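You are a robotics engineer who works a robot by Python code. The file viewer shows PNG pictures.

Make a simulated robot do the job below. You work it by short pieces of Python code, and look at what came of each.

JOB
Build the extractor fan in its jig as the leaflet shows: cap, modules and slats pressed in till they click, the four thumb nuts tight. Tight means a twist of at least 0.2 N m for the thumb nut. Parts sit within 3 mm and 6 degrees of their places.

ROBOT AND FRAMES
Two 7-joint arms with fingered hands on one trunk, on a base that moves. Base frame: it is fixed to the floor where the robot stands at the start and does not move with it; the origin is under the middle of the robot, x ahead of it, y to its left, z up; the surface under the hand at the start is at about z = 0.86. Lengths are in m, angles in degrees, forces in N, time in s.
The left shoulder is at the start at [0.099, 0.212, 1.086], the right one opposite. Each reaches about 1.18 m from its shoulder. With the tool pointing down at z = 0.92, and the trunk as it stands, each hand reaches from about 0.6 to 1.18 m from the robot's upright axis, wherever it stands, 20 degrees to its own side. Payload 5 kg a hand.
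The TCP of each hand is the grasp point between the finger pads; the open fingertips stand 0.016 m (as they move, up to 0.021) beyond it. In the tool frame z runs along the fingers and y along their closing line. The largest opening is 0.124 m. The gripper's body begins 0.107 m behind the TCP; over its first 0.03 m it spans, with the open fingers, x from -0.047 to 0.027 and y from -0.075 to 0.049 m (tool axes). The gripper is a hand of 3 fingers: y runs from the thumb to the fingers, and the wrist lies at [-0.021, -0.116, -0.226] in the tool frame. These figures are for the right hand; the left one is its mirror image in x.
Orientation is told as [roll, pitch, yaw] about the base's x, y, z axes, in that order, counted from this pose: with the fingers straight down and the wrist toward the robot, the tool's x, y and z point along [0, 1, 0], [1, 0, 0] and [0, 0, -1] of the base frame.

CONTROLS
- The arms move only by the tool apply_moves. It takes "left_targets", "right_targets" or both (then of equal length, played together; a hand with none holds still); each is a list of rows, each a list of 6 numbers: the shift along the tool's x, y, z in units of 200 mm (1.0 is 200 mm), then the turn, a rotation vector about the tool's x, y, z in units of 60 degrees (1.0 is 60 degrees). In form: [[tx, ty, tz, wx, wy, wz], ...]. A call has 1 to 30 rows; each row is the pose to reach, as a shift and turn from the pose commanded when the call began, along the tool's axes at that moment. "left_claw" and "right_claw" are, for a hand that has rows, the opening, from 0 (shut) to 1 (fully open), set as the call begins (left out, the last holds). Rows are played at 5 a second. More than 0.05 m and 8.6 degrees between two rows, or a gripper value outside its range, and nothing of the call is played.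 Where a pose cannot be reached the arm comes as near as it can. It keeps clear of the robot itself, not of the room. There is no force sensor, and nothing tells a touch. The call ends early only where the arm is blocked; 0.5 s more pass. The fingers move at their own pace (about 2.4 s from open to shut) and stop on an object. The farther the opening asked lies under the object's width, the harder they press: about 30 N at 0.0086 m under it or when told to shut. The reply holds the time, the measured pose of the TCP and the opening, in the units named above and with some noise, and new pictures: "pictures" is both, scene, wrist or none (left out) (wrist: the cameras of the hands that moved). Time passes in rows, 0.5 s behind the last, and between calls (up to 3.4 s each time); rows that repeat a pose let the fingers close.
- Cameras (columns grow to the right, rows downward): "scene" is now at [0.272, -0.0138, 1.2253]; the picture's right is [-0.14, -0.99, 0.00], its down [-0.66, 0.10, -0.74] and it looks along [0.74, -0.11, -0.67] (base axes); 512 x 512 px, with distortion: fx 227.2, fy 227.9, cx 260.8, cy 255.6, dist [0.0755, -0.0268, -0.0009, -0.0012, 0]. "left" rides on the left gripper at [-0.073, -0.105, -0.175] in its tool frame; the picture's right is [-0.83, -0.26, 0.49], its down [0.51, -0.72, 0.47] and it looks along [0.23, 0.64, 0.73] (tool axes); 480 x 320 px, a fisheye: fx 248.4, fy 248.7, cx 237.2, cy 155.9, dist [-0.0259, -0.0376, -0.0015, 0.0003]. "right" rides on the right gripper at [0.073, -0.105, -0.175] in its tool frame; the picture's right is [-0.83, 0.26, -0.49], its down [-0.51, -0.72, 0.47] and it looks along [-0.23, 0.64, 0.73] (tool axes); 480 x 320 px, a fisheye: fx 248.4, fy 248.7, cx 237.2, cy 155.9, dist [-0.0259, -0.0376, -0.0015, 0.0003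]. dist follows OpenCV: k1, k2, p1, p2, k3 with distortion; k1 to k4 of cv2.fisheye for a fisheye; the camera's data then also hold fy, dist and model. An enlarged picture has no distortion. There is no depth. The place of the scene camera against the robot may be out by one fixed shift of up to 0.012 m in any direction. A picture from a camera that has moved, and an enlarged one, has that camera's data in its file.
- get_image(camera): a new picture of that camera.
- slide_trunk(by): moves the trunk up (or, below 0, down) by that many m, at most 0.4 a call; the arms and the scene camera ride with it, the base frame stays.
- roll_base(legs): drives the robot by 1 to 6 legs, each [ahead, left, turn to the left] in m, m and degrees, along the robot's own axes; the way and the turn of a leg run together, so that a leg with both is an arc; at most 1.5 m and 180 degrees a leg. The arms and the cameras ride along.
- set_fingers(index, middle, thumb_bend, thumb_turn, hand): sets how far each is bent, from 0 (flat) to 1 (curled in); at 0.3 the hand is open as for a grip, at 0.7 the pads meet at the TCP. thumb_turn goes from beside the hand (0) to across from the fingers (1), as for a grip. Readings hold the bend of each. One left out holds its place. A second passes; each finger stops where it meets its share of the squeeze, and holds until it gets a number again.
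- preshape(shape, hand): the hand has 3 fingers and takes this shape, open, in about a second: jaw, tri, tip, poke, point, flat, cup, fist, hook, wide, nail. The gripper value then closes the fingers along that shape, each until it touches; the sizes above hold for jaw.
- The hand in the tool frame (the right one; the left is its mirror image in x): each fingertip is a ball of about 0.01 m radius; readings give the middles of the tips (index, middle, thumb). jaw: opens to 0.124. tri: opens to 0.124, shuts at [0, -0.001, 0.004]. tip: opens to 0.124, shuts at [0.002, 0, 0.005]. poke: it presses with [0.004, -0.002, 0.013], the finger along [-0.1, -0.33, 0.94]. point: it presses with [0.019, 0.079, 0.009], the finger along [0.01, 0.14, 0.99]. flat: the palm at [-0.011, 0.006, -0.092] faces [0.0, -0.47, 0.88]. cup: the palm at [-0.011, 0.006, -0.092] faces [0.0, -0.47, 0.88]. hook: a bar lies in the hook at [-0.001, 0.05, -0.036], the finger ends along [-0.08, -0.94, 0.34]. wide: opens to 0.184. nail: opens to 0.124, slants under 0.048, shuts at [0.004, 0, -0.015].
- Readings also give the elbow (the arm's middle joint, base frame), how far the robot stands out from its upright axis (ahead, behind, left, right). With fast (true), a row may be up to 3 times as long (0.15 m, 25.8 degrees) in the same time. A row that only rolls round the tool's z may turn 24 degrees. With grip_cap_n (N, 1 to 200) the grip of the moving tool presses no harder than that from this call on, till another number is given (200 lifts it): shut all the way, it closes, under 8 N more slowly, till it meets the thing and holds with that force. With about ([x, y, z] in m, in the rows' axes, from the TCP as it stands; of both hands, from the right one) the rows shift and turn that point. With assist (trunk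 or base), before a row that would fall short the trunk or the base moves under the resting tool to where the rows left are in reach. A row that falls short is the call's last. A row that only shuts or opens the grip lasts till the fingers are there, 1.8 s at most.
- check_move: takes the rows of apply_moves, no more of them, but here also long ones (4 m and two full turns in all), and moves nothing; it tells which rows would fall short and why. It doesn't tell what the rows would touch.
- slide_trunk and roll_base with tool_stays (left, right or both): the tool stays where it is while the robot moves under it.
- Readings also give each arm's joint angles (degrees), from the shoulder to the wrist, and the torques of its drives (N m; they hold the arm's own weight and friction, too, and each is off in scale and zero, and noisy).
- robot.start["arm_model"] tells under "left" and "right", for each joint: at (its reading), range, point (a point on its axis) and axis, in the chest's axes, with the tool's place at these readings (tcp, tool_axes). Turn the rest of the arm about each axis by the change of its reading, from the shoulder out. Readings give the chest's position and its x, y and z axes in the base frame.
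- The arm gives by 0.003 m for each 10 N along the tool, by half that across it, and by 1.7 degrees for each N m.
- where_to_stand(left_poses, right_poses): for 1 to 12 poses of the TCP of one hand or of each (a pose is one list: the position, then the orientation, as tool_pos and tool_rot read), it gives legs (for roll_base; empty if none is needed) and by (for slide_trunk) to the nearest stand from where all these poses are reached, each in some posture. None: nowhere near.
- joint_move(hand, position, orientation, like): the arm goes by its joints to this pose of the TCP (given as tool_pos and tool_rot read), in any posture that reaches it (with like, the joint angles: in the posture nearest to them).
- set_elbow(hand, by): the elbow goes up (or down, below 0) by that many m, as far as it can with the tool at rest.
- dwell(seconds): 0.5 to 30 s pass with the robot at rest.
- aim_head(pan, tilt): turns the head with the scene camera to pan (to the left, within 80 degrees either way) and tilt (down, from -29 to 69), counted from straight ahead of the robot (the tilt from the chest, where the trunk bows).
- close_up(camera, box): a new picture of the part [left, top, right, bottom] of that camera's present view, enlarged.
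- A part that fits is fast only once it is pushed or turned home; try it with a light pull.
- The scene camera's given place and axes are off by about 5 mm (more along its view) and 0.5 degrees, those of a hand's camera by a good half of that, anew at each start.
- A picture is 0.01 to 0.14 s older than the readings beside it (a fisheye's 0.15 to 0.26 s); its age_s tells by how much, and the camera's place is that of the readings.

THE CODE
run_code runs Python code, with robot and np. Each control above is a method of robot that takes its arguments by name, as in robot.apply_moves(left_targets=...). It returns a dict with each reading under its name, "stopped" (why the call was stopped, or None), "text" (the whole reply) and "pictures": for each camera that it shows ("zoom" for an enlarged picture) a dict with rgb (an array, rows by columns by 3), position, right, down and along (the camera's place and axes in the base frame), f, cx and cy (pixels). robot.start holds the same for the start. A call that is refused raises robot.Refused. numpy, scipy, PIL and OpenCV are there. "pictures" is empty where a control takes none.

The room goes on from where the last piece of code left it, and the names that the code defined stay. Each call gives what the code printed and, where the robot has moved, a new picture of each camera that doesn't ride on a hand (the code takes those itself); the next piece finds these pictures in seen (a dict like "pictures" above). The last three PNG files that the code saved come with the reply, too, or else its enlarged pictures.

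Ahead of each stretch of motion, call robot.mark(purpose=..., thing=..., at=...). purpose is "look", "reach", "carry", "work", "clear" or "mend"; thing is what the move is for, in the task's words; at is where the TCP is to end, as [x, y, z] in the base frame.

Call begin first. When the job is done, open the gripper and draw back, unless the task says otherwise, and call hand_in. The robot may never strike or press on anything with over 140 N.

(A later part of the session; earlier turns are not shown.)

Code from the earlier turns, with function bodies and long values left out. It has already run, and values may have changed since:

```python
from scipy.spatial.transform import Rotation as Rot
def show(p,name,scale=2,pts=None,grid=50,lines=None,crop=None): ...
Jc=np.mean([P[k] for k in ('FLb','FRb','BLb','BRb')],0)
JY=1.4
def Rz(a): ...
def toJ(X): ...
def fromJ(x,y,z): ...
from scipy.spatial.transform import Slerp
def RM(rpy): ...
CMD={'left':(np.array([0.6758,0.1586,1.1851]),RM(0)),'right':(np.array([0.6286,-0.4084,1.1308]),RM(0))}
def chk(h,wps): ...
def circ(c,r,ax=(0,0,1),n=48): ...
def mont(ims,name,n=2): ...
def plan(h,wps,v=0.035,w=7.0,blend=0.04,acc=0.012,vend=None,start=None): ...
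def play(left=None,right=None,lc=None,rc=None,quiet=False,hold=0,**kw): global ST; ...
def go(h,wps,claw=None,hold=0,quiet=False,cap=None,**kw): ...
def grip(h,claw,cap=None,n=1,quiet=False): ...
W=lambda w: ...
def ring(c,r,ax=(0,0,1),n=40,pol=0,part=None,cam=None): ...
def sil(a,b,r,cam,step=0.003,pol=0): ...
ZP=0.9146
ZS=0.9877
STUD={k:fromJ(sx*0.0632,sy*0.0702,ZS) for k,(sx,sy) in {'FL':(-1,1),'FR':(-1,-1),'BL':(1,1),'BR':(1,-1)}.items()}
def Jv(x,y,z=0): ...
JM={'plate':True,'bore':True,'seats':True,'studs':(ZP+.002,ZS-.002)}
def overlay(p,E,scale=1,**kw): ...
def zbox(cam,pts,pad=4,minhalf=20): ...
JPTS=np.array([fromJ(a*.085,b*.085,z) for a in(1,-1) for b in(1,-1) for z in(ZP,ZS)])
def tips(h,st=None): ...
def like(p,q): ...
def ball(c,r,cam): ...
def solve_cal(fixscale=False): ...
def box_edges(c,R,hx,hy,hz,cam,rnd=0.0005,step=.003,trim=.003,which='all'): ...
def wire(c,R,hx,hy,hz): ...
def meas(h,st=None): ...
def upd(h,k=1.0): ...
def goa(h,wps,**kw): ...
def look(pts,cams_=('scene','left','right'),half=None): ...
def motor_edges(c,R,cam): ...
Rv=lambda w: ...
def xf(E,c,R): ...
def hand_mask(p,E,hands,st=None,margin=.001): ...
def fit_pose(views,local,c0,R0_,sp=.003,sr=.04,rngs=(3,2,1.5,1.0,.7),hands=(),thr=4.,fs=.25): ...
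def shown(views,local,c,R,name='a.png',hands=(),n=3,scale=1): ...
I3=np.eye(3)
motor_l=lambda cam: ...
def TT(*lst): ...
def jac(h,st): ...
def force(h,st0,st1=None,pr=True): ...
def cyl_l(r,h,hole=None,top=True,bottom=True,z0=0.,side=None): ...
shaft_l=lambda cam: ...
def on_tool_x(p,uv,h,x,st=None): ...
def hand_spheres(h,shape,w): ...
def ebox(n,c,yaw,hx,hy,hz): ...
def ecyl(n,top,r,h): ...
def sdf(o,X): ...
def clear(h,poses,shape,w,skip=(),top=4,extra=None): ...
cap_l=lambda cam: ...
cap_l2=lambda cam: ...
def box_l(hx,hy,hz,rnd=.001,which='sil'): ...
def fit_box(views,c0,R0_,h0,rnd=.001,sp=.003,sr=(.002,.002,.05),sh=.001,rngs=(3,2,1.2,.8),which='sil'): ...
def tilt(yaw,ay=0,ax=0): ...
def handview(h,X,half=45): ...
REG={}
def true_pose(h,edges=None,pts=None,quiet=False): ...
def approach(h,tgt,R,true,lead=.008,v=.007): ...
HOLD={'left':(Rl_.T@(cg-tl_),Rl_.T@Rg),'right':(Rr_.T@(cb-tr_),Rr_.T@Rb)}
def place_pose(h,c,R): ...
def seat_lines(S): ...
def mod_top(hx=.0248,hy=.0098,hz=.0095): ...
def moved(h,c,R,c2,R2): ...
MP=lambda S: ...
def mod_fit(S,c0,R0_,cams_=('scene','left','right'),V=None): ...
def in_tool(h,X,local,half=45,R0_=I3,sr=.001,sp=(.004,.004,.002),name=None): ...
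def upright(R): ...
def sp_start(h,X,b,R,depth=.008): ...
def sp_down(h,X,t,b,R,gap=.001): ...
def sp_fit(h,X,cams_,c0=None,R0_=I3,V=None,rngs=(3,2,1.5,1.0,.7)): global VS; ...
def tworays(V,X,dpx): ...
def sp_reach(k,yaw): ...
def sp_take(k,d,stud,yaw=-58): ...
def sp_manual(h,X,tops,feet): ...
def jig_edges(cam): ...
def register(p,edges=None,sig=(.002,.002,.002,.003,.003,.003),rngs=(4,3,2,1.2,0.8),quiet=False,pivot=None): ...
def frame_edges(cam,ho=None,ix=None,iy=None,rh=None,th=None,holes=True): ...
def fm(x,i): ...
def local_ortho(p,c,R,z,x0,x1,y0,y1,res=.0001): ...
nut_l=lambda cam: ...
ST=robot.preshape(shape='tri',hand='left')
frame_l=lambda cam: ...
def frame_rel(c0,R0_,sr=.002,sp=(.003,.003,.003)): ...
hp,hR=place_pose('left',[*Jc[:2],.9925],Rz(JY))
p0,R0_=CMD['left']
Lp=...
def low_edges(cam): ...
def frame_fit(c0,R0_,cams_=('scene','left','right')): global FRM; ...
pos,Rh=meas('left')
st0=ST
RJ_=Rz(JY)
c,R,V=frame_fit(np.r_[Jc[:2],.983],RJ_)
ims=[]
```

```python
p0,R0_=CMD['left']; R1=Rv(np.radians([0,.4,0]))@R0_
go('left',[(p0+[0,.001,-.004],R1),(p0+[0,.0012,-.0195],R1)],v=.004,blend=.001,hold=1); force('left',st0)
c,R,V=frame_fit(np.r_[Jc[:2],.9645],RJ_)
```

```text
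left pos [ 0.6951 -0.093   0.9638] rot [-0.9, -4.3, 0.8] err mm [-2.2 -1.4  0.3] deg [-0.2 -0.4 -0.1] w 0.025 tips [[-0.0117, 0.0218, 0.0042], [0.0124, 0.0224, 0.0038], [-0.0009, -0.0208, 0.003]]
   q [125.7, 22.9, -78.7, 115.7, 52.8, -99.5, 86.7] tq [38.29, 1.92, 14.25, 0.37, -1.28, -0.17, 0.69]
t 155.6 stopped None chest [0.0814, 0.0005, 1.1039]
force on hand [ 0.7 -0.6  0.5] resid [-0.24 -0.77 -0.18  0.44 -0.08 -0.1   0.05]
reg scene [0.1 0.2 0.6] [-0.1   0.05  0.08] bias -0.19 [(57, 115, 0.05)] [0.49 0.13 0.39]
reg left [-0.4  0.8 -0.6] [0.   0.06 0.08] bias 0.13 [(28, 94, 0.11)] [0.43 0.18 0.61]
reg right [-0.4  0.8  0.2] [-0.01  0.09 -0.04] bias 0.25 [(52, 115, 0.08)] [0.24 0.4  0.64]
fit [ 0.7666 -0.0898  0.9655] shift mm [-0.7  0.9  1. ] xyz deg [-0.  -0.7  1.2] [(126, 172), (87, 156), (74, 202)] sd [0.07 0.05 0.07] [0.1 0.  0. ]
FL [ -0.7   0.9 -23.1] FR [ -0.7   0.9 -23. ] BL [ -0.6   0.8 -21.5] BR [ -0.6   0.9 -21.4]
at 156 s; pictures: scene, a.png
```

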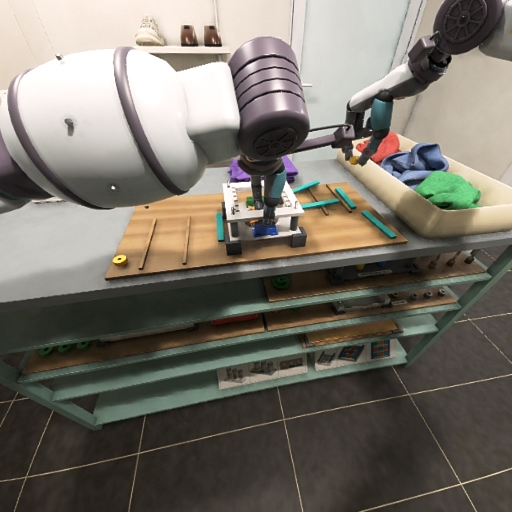

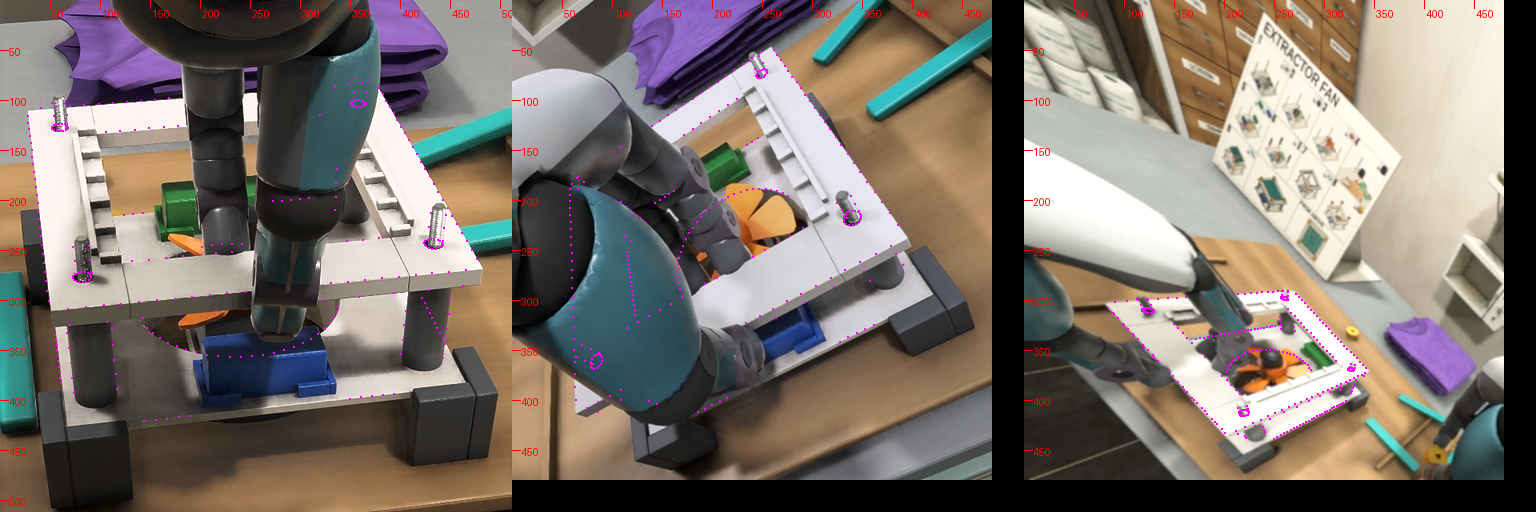

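```python
p0,R0_=CMD['left']
play(left=[(p0+[.0004,-.0005,-.0013],R0_)]*2,quiet=True)
robot.mark(purpose='clear',thing='frame',at=[.70,.21,1.02])
grip('left',W(.042),quiet=True)
p0,R0_=CMD['left']
go('left',[(p0+[0,0,.02],R0_,.012),([p0[0],p0[1],1.03],R0_),([.70,.215,1.01],-25)],blend=.03)
FRM=(np.r_[Jc[:2],.9638],RJ_)
V=[register(zbox(cam,JPTS),low_edges) for cam in('scene','left','right')]
c,R=fit_pose(V,frame_l,*FRM,sr=.01,rngs=(3,2,1.2,.7)); FRM=(c,R); print(toJ(c))
mont([overlay(q,np.vstack([xf(frame_l(R.T@(q['position']-c)),c,R),low_edges(q['position'])])) for q in V],'a.png',n=3); FV3=V
```

```text
left pos [0.6997 0.2116 1.0098] rot [-0.1, 0.0, -24.8] err mm [-0.3 -3.4 -0.2] deg [-0.1  0.   0.2] w 0.0427 tips [[-0.0114, 0.0312, 0.0049], [0.0123, 0.0304, 0.0043], [-0.0001, -0.0323, 0.0034]]
   q [121.3, 61.4, -65.4, 118.9, 78.5, -77.6, 32.4] tq [30.21, 3.49, 12.97, -0.35, -0.46, 0.85, 0.71]
t 160.9 stopped None chest [0.0816, -0.0009, 1.1044]
reg scene [-0.1  0.4  0.8] [-0.04  0.08 -0.01] bias -0.17 [(86, 115, 0.08)] [0.47 0.11 0.34]
reg left [-0.1  1.5  1.9] [0.15 0.12 0.01] bias 0.53 [(78, 135, 0.17)] [0.29 0.41 0.45]
reg right [-0.4  1.4  0.4] [-0.05  0.07 -0.01] bias 0.12 [(78, 115, 0.13)] [0.17 0.32 0.52]
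fit [ 0.7672 -0.0905  0.9645] shift mm [-0.1  0.2  0.7] xyz deg [-0.1 -0.   1.5] [(170, 204), (112, 216), (93, 216)] sd [0.06 0.06 0.06] [0.1 0.  0. ]
[-0.0001  0.0002  0.9645]
at 161 s; pictures: scene, a.png
```

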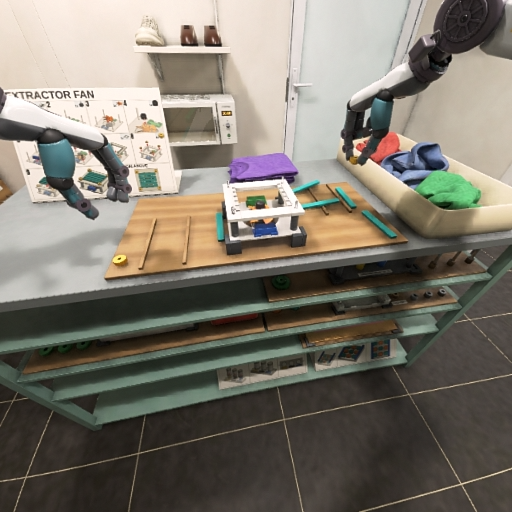

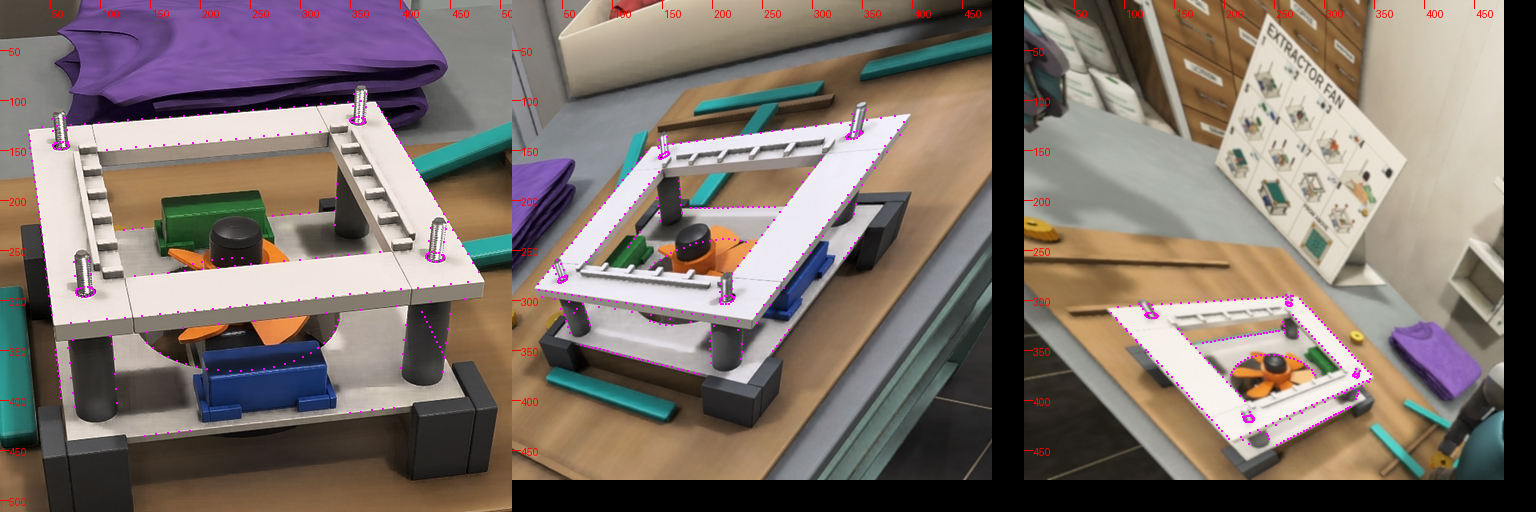

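```python
ZF=FRM[0][2]
def top_edges(cam):
    c,R=FRM; return np.vstack([xf(frame_edges(R.T@(np.array(cam)-c),holes=False),c,R),low_edges(cam)])
JPTS2=np.array([fromJ(a*.087,b*.087,z) for a in(1,-1) for b in(1,-1) for z in(ZP,ZS)])
def reg2(cam,quiet=True):
    j=zbox(cam,JPTS2); q=register(j,top_edges,quiet=quiet); REG[cam]=q; return q
def look(pts,cams_=('scene','left','right'),half=None,quiet=False):
    return [like(zbox(c,pts,pad=6,minhalf=half or 22),reg2(c,quiet)) for c in cams_]
def true_pose(h,quiet=False):
    q=reg2(h,quiet); x=q['reg']; pos,R=meas(h); dR=Rv(x[3:]); tp=Jc+dR@(pos-Jc)+x[:3]
    if not quiet: print('  true-read mm',((tp-pos)*1000).round(1))
    return tp,dR@R
Q=[reg2(c,False) for c in('scene','left','right')]
stud_l=lambda cam:np.vstack([sil([0,0,-.014],[0,0,-.002],.003,cam,step=.001),ring([0,0,-.0003],.0023,n=20,cam=cam,part='far')])
ims=[];TIP={}
for k,X in STUD.items():
    Vv=[like(zbox(cam,[X-[0,0,.005]],minhalf=h_),q) for cam,q,h_ in zip(('scene','left','right'),Q,(7,10,12))]
    c,R=fit_pose(Vv,stud_l,X+[0,0,.0007],I3,sp=.001,sr=.001,rngs=(1.5,1,.7)); TIP[k]=c; print(k,((c-X)*1000).round(1))
    ims+=[show(p,None,1,lines=[circ(c,.0021),circ(c-[0,0,.001],.003)],grid=0).resize((256,256)) for p in Vv]
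mont(ims,'a.png',n=6)
ebox('frameF',FRM[0]+Jv(-.0704,0,-.00375),JY,.0146,.085,.00375); ebox('frameB',FRM[0]+Jv(.0704,0,-.00375),JY,.0146,.085,.00375)
for s in(1,-1):
    ebox('frameS%d'%s,FRM[0]+Jv(0,s*.07,-.00375),JY,.056,.015,.00375); ebox('ribs%d'%s,FRM[0]+Jv(0,s*.059,.002),JY,.0575,.004,.002); ebox('rail%d'%s,FRM[0]+Jv(0,s*.0645,.002),JY,.05,.0013,.002)
```

```text
reg scene [-0.5  0.5  1.3] [-0.05  0.03 -0.02] bias 0.04 [(220, 254, 0.07)] [0.35 0.08 0.2 ]
reg left [0.1 1.8 1.3] [-0.22  0.    0.04] bias 0.01 [(215, 288, 0.08)] [0.18 0.24 0.2 ]
reg right [-0.2  1.5  0.1] [0.29 0.13 0.01] bias 0.26 [(159, 267, 0.19)] [0.12 0.19 0.24]
fit [ 0.7021 -0.0212  0.9816] shift mm [ 0.3 -0.1  0.6] xyz deg [ 0. -0. -0.] [(31, 33), (32, 33), (30, 33)] sd [0.07 0.08 0.15] [0.1 0.1 0.1]
FL [ 0.3 -0.1  1.3]
fit [ 0.7053 -0.1633  0.9815] shift mm [ 0.3 -0.2  0.6] xyz deg [-0. -0. -0.] [(33, 33), (33, 33), (33, 33)] sd [0.07 0.08 0.14] [0.1 0.1 0.1]
FR [ 0.3 -0.2  1.3]
fit [ 0.83   -0.0185  0.9814] shift mm [ 0.3 -0.2  0.4] xyz deg [ 0. -0.  0.] [(26, 33), (33, 33), (33, 33)] sd [0.09 0.07 0.15] [0.1 0.1 0.1]
BL [ 0.3 -0.2  1.1]
fit [ 0.833  -0.1603  0.9816] shift mm [ 0.1 -0.   0.7] xyz deg [-0.  0.  0.] [(33, 33), (33, 33), (32, 33)] sd [0.09 0.07 0.13] [0.1 0.1 0.1]
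BR [ 0.1 -0.   1.4]
at 161 s; pictures: a.png
```

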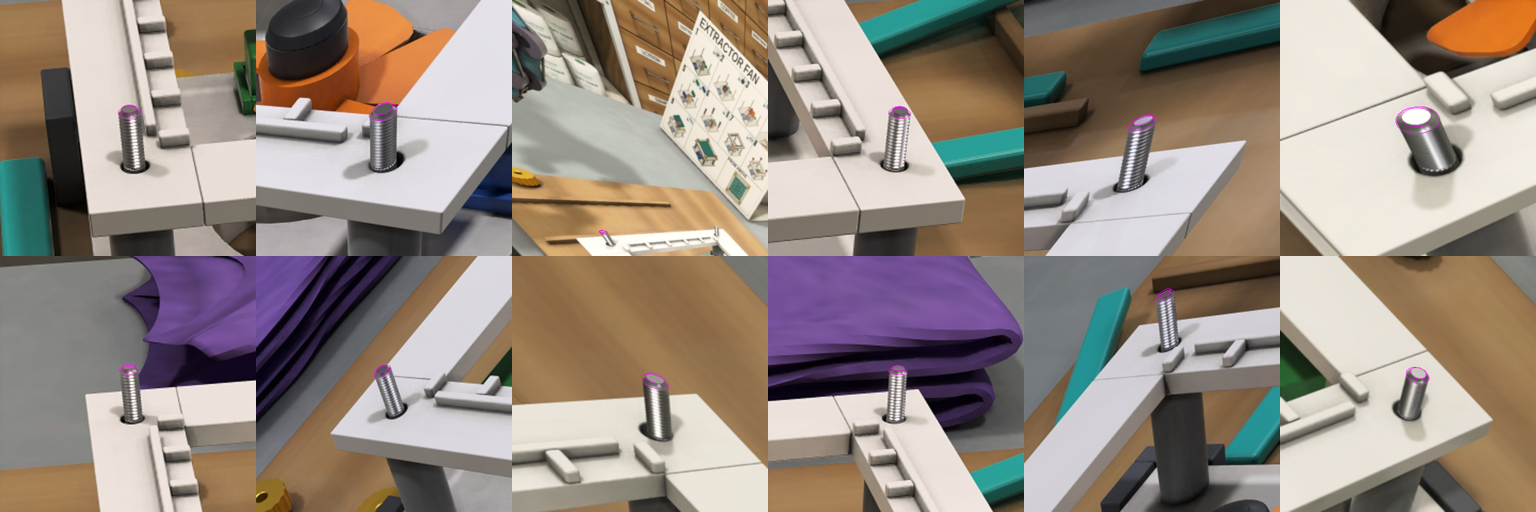

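```python
ZT=0.9815; NH=.0137
for k in STUD: STUD[k]=np.r_[STUD[k][:2]*.5+TIP[k][:2]*.5,ZT]; ecyl('stud'+k,STUD[k],.003,.074)
Y0=20; off=HOLD['right'][0]; hp=STUD['BR']+[0,0,NH+.005]-RM(Y0)@off
for k in('BR','FR'):
    X=STUD[k]+[0,0,.01]; print(k,chk('right',[(X+[0,0,.02],20)]+[(X,y) for y in range(20,-261,-20)]).split('\n')[0])
p0,R0_=CMD['right']
Rp=plan('right',[(hp+[0,0,.03],Y0),(hp,Y0,.008)],v=.03,blend=.025)
robot.mark(purpose='carry',thing='thumb nut',at=list(hp-[0,0,.01]))
play(right=Rp,hold=2)
def nut_l(cam):
    return np.vstack([ring([0,0,0],.0125,n=48,cam=cam),ring([0,0,0],.0034,n=20,cam=cam,pol=-1),sil([0,0,-.0095],[0,0,-.001],.0126,cam,step=.0015),ring([0,0,-.0103],.0125,n=48,cam=cam,part='near')])
def nut_fit(h,X,cams_,c0=None,R0_=I3,V=None,rngs=(3,2,1.5,1.0,.7),sr=.04):
    global VS
    if c0 is None: pos,Rh=meas(h); c0=pos+Rh@HOLD[h][0]
    VS=V=V or look([c0+[0,0,.008],c0-[0,0,.03],c0+[.016,.016,-.01],c0-[.016,.016,.01]],cams_,half=12)
    c,R=fit_pose(V,nut_l,c0,R0_,sr=sr,hands=[h] if h else [],thr=4.,rngs=rngs); b=c-R[:,2]*NH
    print('foot - stud tip',((b-X)*1000).round(1),'top above frame %.1f'%((c[2]-ZF)*1000),'tilt',np.degrees(R[:2,2]).round(1))
    mont([show(p,None,1,lines=[circ(c,.0126,R[:,2]),circ(c,.0034,R[:,2]),circ(c-R[:,2]*.0103,.0126,R[:,2]),[X-[0,0,.017],X]],grid=0) for p in V],'a.png',n=3); return c,b,R
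c,b,R=nut_fit('right',STUD['BR'],('scene','right','left'))
```

```text
BR right hand would fall short: row 11, 12, 13, 14, 15, 16 (row 11: joint 7 at its end (1 is at the shoulder); short by 0.002 m and 160.0 degrees; another posture of the arm reaches the last pose; with assist the robot looks for a place from which the rows are in reach)
FR right hand would fall short: row 11, 12, 13, 14, 15, 16 (row 11: joint 7 at its end (1 is at the shoulder); short by 0.0 m and 151.0 degrees; another posture of the arm reaches the last pose; with assist the robot looks for a place from which the rows are in reach)
right pos [ 0.8314 -0.1621  1.001 ] rot [0.1, -0.2, 20.3] err mm [-1.9 -0.6 -1.2] deg [ 0.2 -0.2  0.3] w 0.0222 tips [[0.0018, 0.0178, 0.0051], [-0.0128, -0.0041, -0.0714], [0.0013, -0.0185, 0.002]]
   q [146.4, 47.9, -101.9, 100.0, -96.7, 59.7, -143.9] tq [35.87, -6.07, 17.48, -4.07, -0.24, -0.9, 0.29]
t 163.5 stopped None chest [0.0818, 0.0003, 1.1056]
reg scene [-0.2  0.3  1.1] [-0.04  0.05 -0.02] bias -0.00 [(221, 255, 0.06)] [0.34 0.08 0.19]
reg right [-1.2  0.9 -1.4] [ 0.01  0.36 -0.06] bias 0.09 [(122, 214, 0.16)] [0.09 0.09 0.19]
reg left [0.6 1.3 0.8] [-0.17  0.03  0.08] bias -0.00 [(209, 288, 0.08)] [0.18 0.23 0.2 ]
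fit [ 0.8306 -0.16    1.    ] shift mm [-0.4  0.9  1. ] xyz deg [ 1.3  2.2 -0. ] [(35, 56), (47, 64), (0, 75)] sd [0.21 0.11 0.19] [0.9 0.8 2.3]
foot - stud tip [-2.8  0.6  4.8] top above frame 35.5 tilt [ 2.2 -1.3]
at 164 s; pictures: scene, a.png
```

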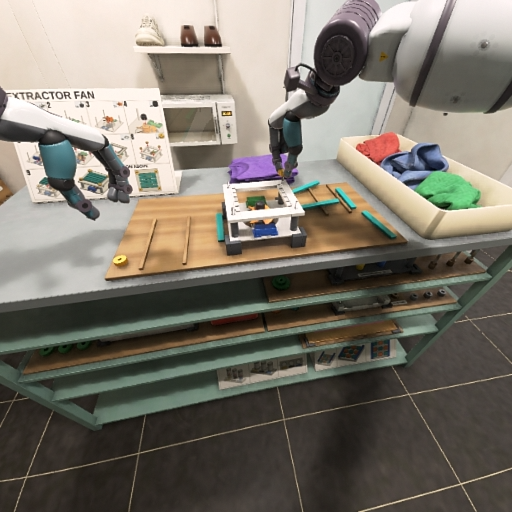

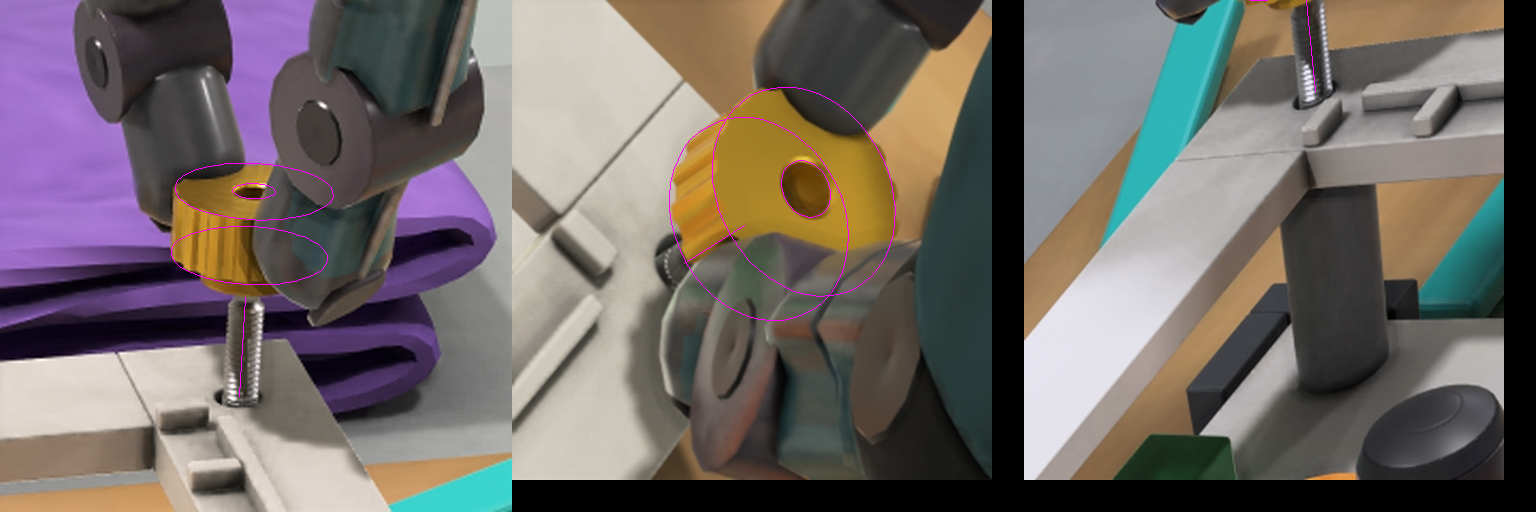

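```python
def half_up(R,k=.6): return Slerp([0,1],Rot.from_matrix([R,upright(R)]))(k).as_matrix()
st0=ST; X=STUD['BR']
go('right',[moved('right',b,R,X+[-.0004,0,.0015],half_up(R))],v=.002,hold=2)
c,b,R=nut_fit('right',X,('scene','right'),c0=X+[0,0,NH+.0015],rngs=(2,1.5,1,.7))
```

```text
right pos [ 0.8357 -0.163   0.9992] rot [-1.2, -0.9, 20.2] err mm [ 0.3 -1.1  0.2] deg [-0.1  0.   0.2] w 0.0223 tips [[0.0018, 0.0178, 0.0051], [-0.0128, -0.0041, -0.0714], [0.0013, -0.0185, 0.002]]
   q [146.4, 47.8, -102.3, 100.4, -98.6, 59.4, -143.3] tq [36.14, -5.29, 17.37, -4.13, -0.34, -0.91, 0.33]
t 164.4 stopped None chest [0.0818, 0.0002, 1.1056]
reg scene [-0.2  0.4  1. ] [-0.04  0.05 -0.02] bias -0.01 [(220, 255, 0.06)] [0.33 0.08 0.19]
reg right [ 0.7  0.6 -2.3] [ 0.01  0.26 -0.11] bias 0.10 [(130, 214, 0.16)] [0.09 0.09 0.18]
fit [ 0.8341 -0.1608  0.9973] shift mm [ 1.2 -0.4  0.6] xyz deg [ 0.4  1.1 -0. ] [(34, 54), (42, 65)] sd [0.22 0.11 0.21] [0.9 0.8 2.3]
foot - stud tip [ 0.9 -0.3  2.1] top above frame 32.8 tilt [ 1.1 -0.4]
at 164 s; pictures: scene, a.png
```

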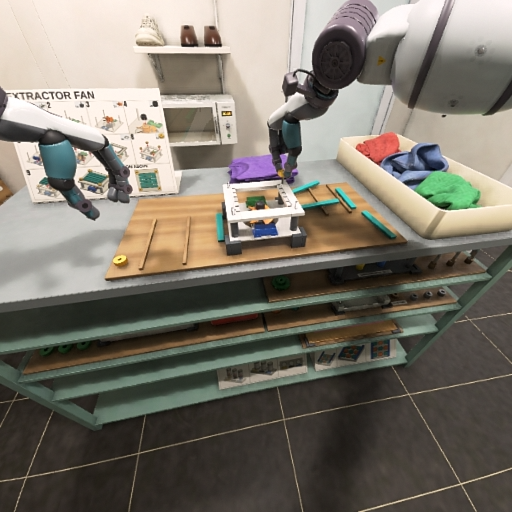

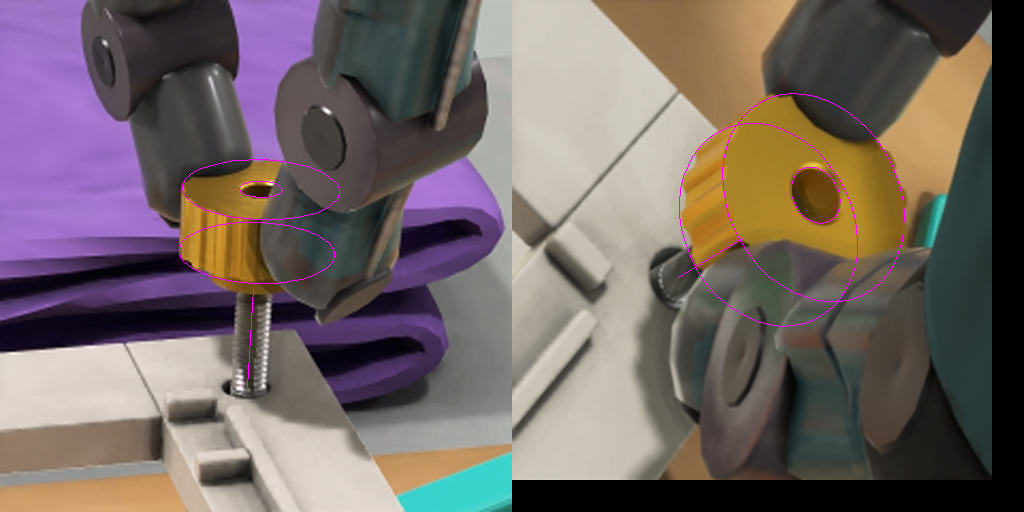

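```python
st0=ST; p0,R0_=CMD['right']; d=np.array([-.0008,.0003,0])
go('right',[(p0+d+[0,0,-.001],R0_),(p0+d+[0,0,-.007],R0_)],v=.002,blend=.0003,hold=1); force('right',st0)
c,b,R=nut_fit('right',X,('scene','right'),c0=X+[0,0,NH-.003],rngs=(3,2,1.5,1,.7))
```

```text
right pos [ 0.8345 -0.1624  0.9918] rot [-1.2, -0.9, 20.2] err mm [-0.1 -0.8 -0.2] deg [-0.1  0.   0.2] w 0.0222 tips [[0.0018, 0.0178, 0.0051], [-0.0128, -0.0041, -0.0714], [0.0013, -0.0185, 0.002]]
   q [145.9, 47.9, -102.4, 100.9, -99.3, 59.1, -142.7] tq [36.34, -6.56, 17.62, -4.49, -0.31, -0.84, 0.28]
t 165.8 stopped None chest [0.0818, 0.0003, 1.1056]
force on hand [ 0.2 -0.1 -0.2] resid [ 0.11 -1.2   0.15 -0.45 -0.01  0.09 -0.06]
reg scene [-0.2  0.4  1. ] [-0.03  0.05 -0.01] bias -0.01 [(217, 255, 0.06)] [0.34 0.08 0.19]
reg right [-0.2  1.  -1.6] [ 0.04  0.27 -0.13] bias 0.06 [(130, 214, 0.17)] [0.09 0.09 0.18]
fit [ 0.833  -0.1597  0.9898] shift mm [ 0.   0.6 -2.4] xyz deg [ 0.   1.2 -0. ] [(36, 56), (42, 66)] sd [0.22 0.11 0.21] [0.9 0.8 2.3]
foot - stud tip [-0.2  0.6 -5.4] top above frame 25.3 tilt [ 1.1 -0. ]
at 166 s; pictures: scene, a.png
```

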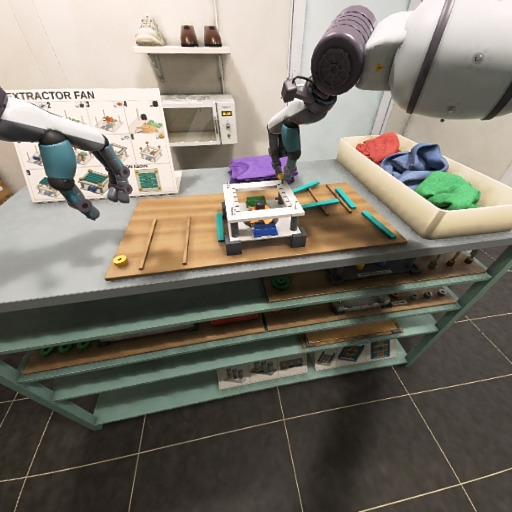

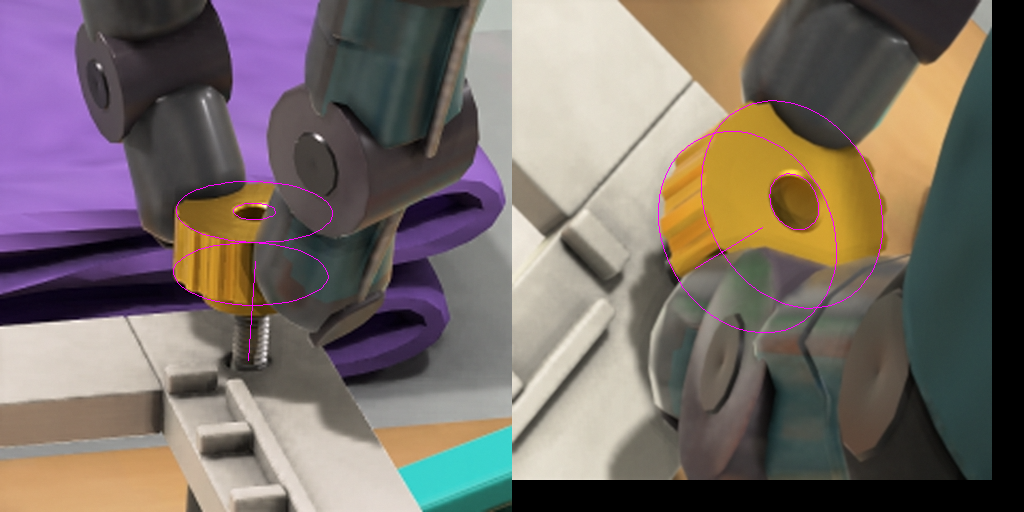

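```python
p0,R0_=CMD['right']; d=np.array([0,-.0004,0])
go('right',[(p0+d+[0,0,-.008],R0_)],v=.002,hold=1); force('right',st0)
c,b,R=nut_fit('right',X,('scene','right'),c0=X+[0,0,NH-.011],rngs=(3,2,1.5,1,.7))
```

```text
right pos [ 0.833  -0.1615  0.9837] rot [-1.2, -1.0, 20.2] err mm [-1.6  0.5 -0.3] deg [-0.  -0.   0.2] w 0.0217 tips [[0.002, 0.0178, 0.0047], [-0.0128, -0.0041, -0.0714], [-0.001, -0.0187, 0.0024]]
   q [146.2, 47.9, -103.6, 101.1, -99.6, 58.0, -142.2] tq [34.27, -5.68, 16.26, -4.13, -0.41, -0.69, 0.25]
t 167.2 stopped None chest [0.0808, 0.001, 1.1055]
force on hand [-0.8  0.1  2.3] resid [-0.24 -0.47  0.21  0.05 -0.03  0.04 -0.05]
reg scene [-0.3  0.6  1. ] [-0.02  0.04 -0.03] bias 0.01 [(208, 254, 0.06)] [0.34 0.09 0.19]
reg right [-0.6 -0.5 -2.2] [-0.    0.24 -0.11] bias 0.16 [(142, 214, 0.16)] [0.09 0.09 0.16]
fit [ 0.8326 -0.1604  0.9825] shift mm [-0.3 -0.1 -1.7] xyz deg [-0.3 -0.2 -0. ] [(37, 59), (41, 65)] sd [0.22 0.11 0.2 ] [0.9 0.8 2.3]
foot - stud tip [ -0.3  -0.2 -12.7] top above frame 18.0 tilt [-0.2  0.3]
at 167 s; pictures: scene, a.png
```

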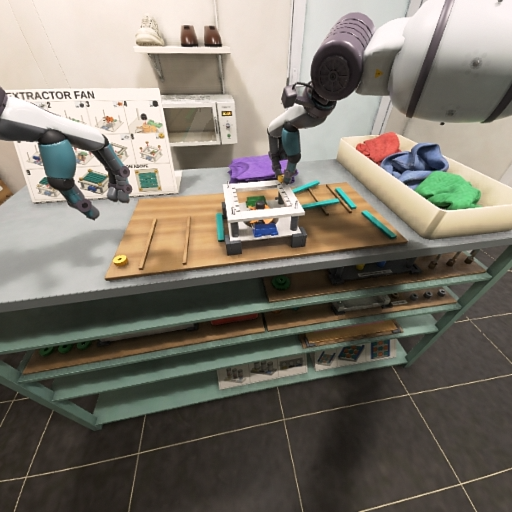

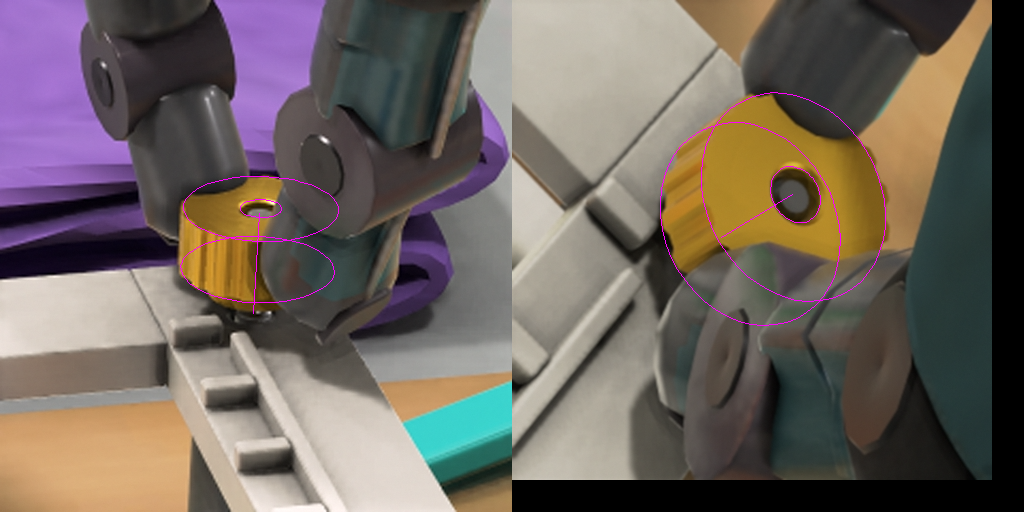

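```python
robot.mark(purpose='work',thing='thumb nut',at=list(X+[0,0,.005]))
p0,R0_=CMD['right']
play(right=[(p0,R0_),(p0,R0_),(p0+[0,0,.002],RM(24)),(p0+[0,0,.0035],RM(30))],rc=W(.033),hold=1)
c,b,R=nut_fit('right',X,('scene','right'),c0=c,rngs=(3,2,1.5,1,.7),sr=.02)
tr_,Rr_=true_pose('right'); print('nut top in tool',Rr_.T@(c-tr_)*1000)
```

```text
right pos [ 0.8345 -0.1615  0.9891] rot [-0.1, -0.3, 29.9] err mm [-0.1  0.5  1.6] deg [ 0.1 -0.3 -0.1] w 0.0339 tips [[0.0022, 0.0266, 0.0053], [-0.0127, -0.0039, -0.0563], [0.0, -0.0272, 0.0041]]
   q [144.4, 48.5, -101.1, 98.1, -91.2, 56.3, -157.4] tq [35.32, -5.09, 17.15, -3.9, -0.06, -1.1, 0.4]
t 169.3 stopped None chest [0.0809, 0.001, 1.1055]
reg scene [-0.4  0.5  1. ] [-0.03  0.05 -0.04] bias 0.03 [(213, 254, 0.07)] [0.35 0.08 0.2 ]
reg right [ 0.4 -0.7 -2.3] [-0.02  0.17 -0.06] bias 0.12 [(153, 214, 0.12)] [0.09 0.09 0.16]
fit [ 0.8331 -0.1605  0.9824] shift mm [ 0.6 -0.1 -0.1] xyz deg [ 0.3 -0.6 -0. ] [(63, 81), (71, 86)] sd [0.16 0.08 0.12] [0.6 0.4 1.1]
foot - stud tip [  0.3  -0.1 -12.8] top above frame 17.9 tilt [-0.6 -0.3]
reg right [ 0.4 -0.7 -2.3] [-0.02  0.17 -0.06] bias 0.12 [(154, 214, 0.11)] [0.09 0.09 0.16]
  true-read mm [ 0.5 -0.7 -2.5]
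nut top in tool [ 2.4399 -0.834   4.1929]
at 169 s; pictures: scene, a.png
```

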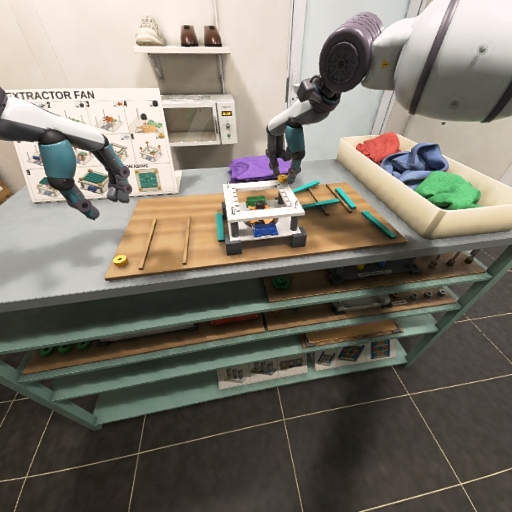

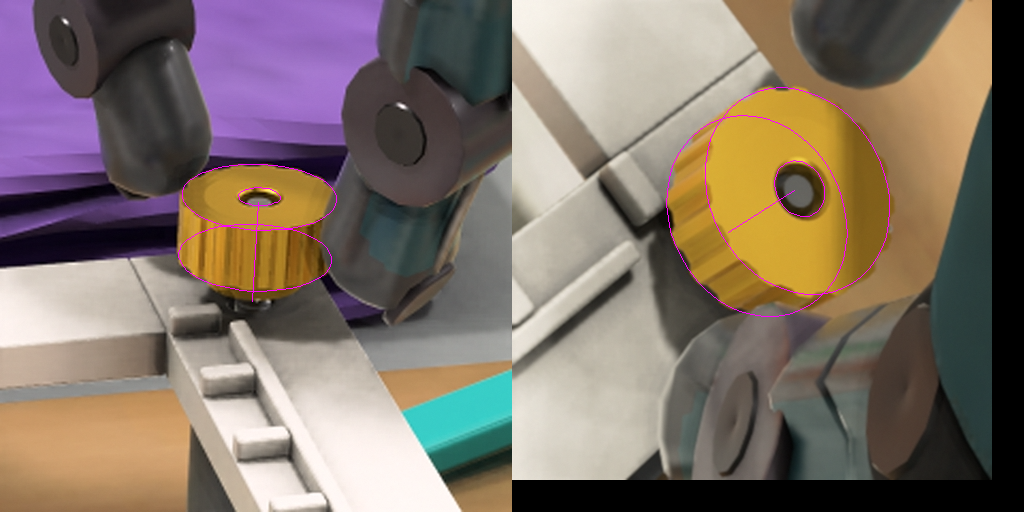

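```python
qs=REG['scene']; ql=reg2('left')
a=like(zbox('scene',[X+[0,0,-.005]],minhalf=13),qs); b_=like(zbox('left',[X+[0,0,-.008]],minhalf=16),ql)
L=[ball(t,.01,a['position']) for t in tips('right')[[0,2]]]
show(a,'a.png',2,lines=L+[circ([*X[:2],ZF],.0037),circ([*X[:2],ZF+.004],.0075)]); show(b_,'b.png',2,lines=[circ([*X[:2],ZF],.0037),circ([*X[:2],ZF+.004],.0075)])
```

```text
at 169 s; pictures: a.png, b.png
```

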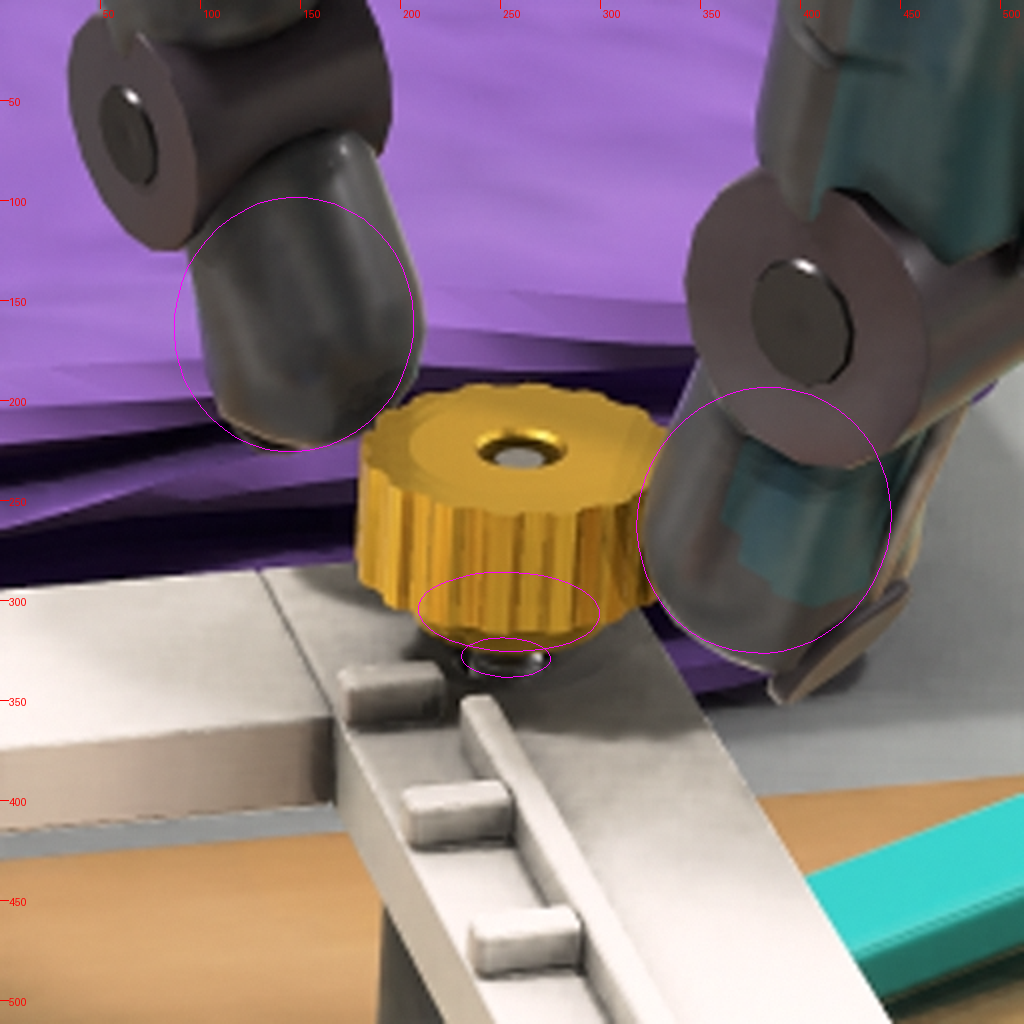

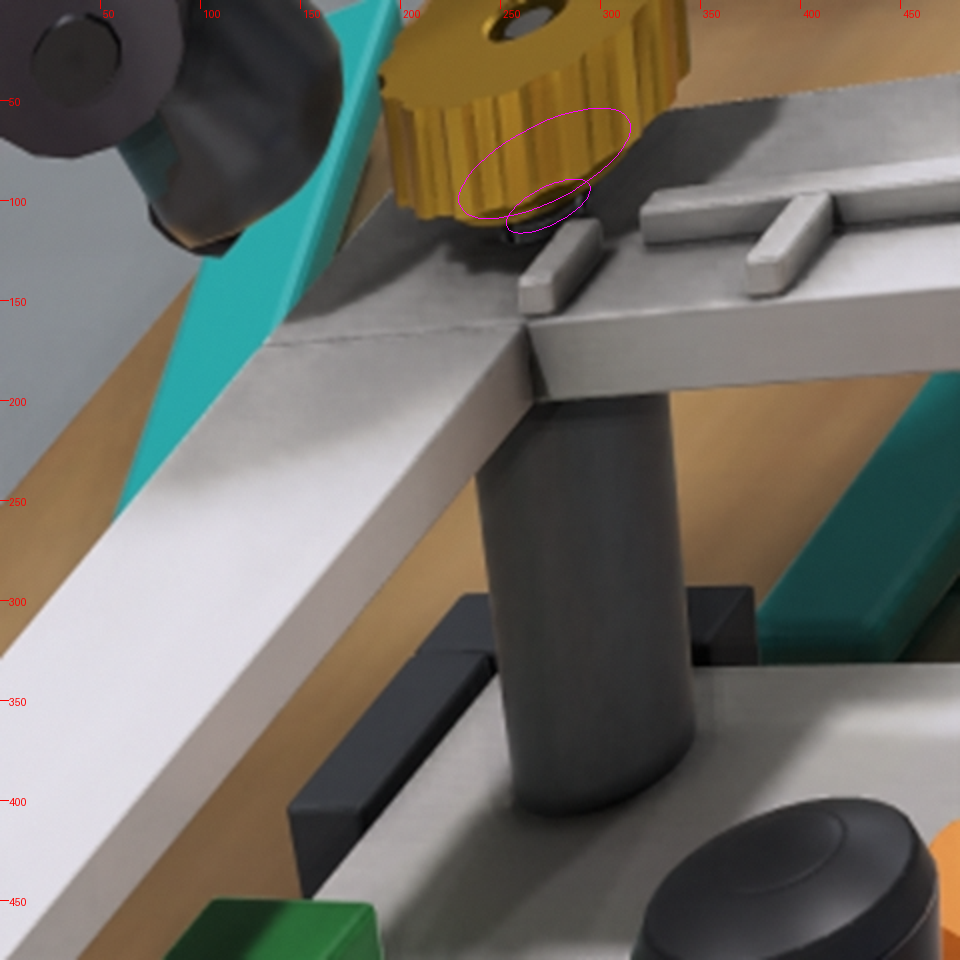

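```python
p0,R0_=CMD['right']; print(p0,X)
d=R0_@[.0012,-.0005,0]; pc=p0+d+[0,0,-.0022]
play(right=[(pc,RM(30))]*2,quiet=True)
grip('right',W(.010),cap=15); stg=ST
def nail_view(h,X,name='b.png'):
    q=reg2('scene'); a=like(zbox('scene',[X+[0,0,-.005]],minhalf=13),q)
    return show(a,name,1,lines=[ball(t,.01,a['position']) for t in tips(h)[[0,2]]]+[circ([*X[:2],ZF+.004],.018)],grid=0)
c,b,R=nut_fit('right',X,('scene','right'),c0=c,rngs=(2,1.5,1,.7),sr=.02)
pos,Rh=meas('right'); print('nut top in tool (reading)',Rh.T@(c-pos)*1000); nail_view('right',X)
```

```text
[ 0.8346 -0.162   0.9875] [ 0.8329 -0.1603  0.9815]
right pos [ 0.8339 -0.162   0.9843] rot [-0.3, -0.2, 29.6] err mm [ 0.4 -0.8 -1. ] deg [-0.2 -0.3 -0.4] w 0.0194 tips [[0.0022, 0.0194, 0.0046], [-0.0135, -0.0049, -0.0642], [-0.0003, -0.0196, 0.0026]]
   q [144.2, 48.6, -101.2, 98.5, -91.7, 56.1, -156.7] tq [36.5, -4.91, 17.35, -2.98, 0.15, -0.8, 0.31]
t 171.1 stopped None chest [0.0813, 0.0009, 1.1055]
reg scene [-0.4  0.5  1. ] [-0.03  0.04 -0.01] bias 0.02 [(208, 254, 0.06)] [0.35 0.08 0.2 ]
reg right [-0.2  0.3 -1.1] [-0.03  0.21 -0.02] bias 0.15 [(136, 213, 0.25)] [0.1  0.1  0.19]
fit [ 0.833  -0.1605  0.9825] shift mm [-0.1  0.   0.1] xyz deg [-0.1 -0.5  0. ] [(55, 71), (46, 71)] sd [0.18 0.1  0.14] [0.7 0.5 1.1]
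foot - stud tip [  0.2  -0.2 -12.7] top above frame 17.9 tilt [-0.5  0.1]
nut top in tool (reading) [ 1.7499 -0.0187  1.8085]
at 171 s; pictures: scene, a.png, b.png
```

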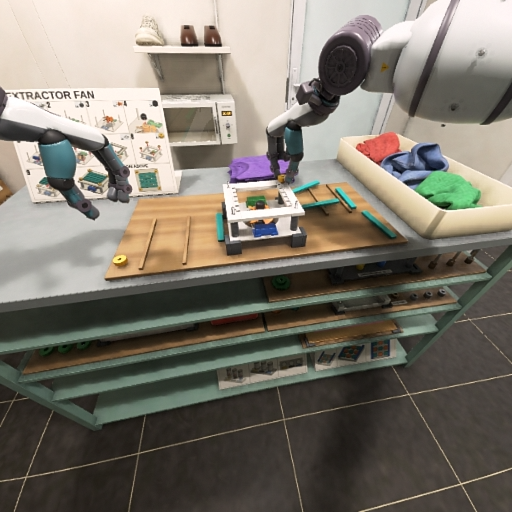

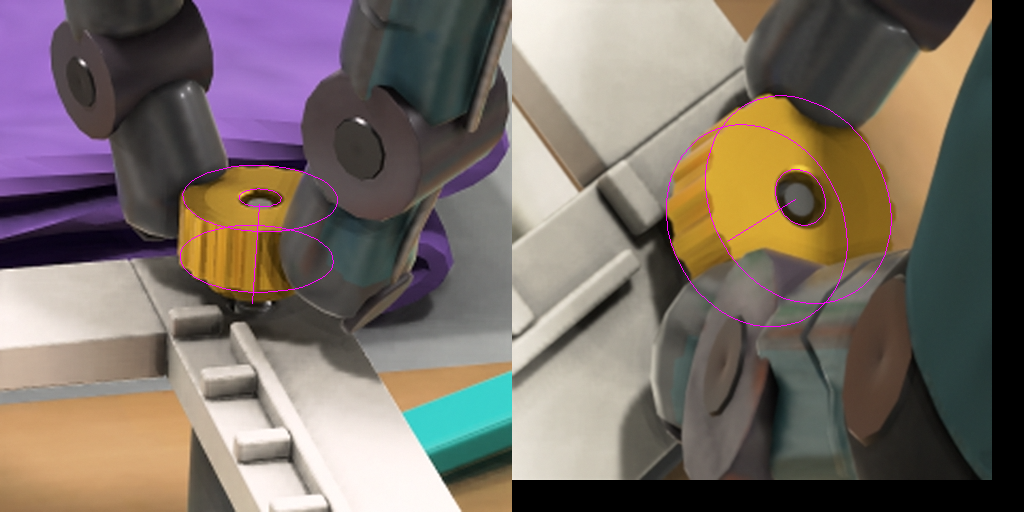

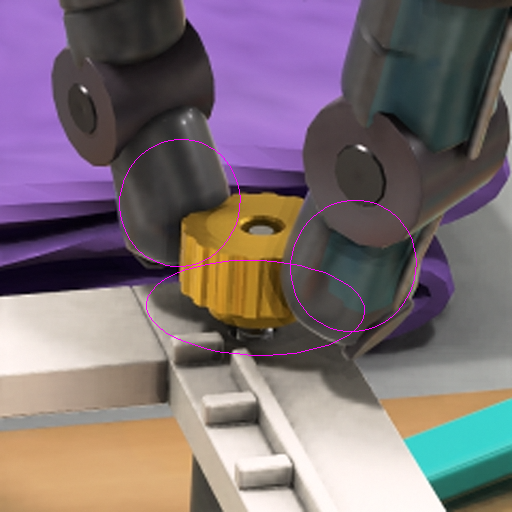

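```python
p0,R0_=CMD['right']; pc=p0+[0,0,.0016]
play(right=[(p0,R0_),(p0,R0_),(pc,R0_)],rc=W(.030),quiet=True)
grip('right',W(.010),cap=14); stg=ST
nail_view('right',X,'a.png')
```

```text
right pos [ 0.8352 -0.1617  0.9841] rot [-0.3, -0.4, 29.6] err mm [ 1.7 -0.5 -2.8] deg [-0.1 -0.5 -0.4] w 0.0192 tips [[0.0029, 0.0184, 0.0044], [-0.0117, -0.0061, -0.0638], [-0.0004, -0.0194, 0.0032]]
   q [144.2, 48.5, -101.1, 98.3, -91.5, 56.2, -156.9] tq [36.46, -5.2, 17.23, -2.7, 0.22, -0.74, 0.28]
t 174.1 stopped None chest [0.0812, 0.0009, 1.1055]
at 174 s; pictures: scene, a.png
```

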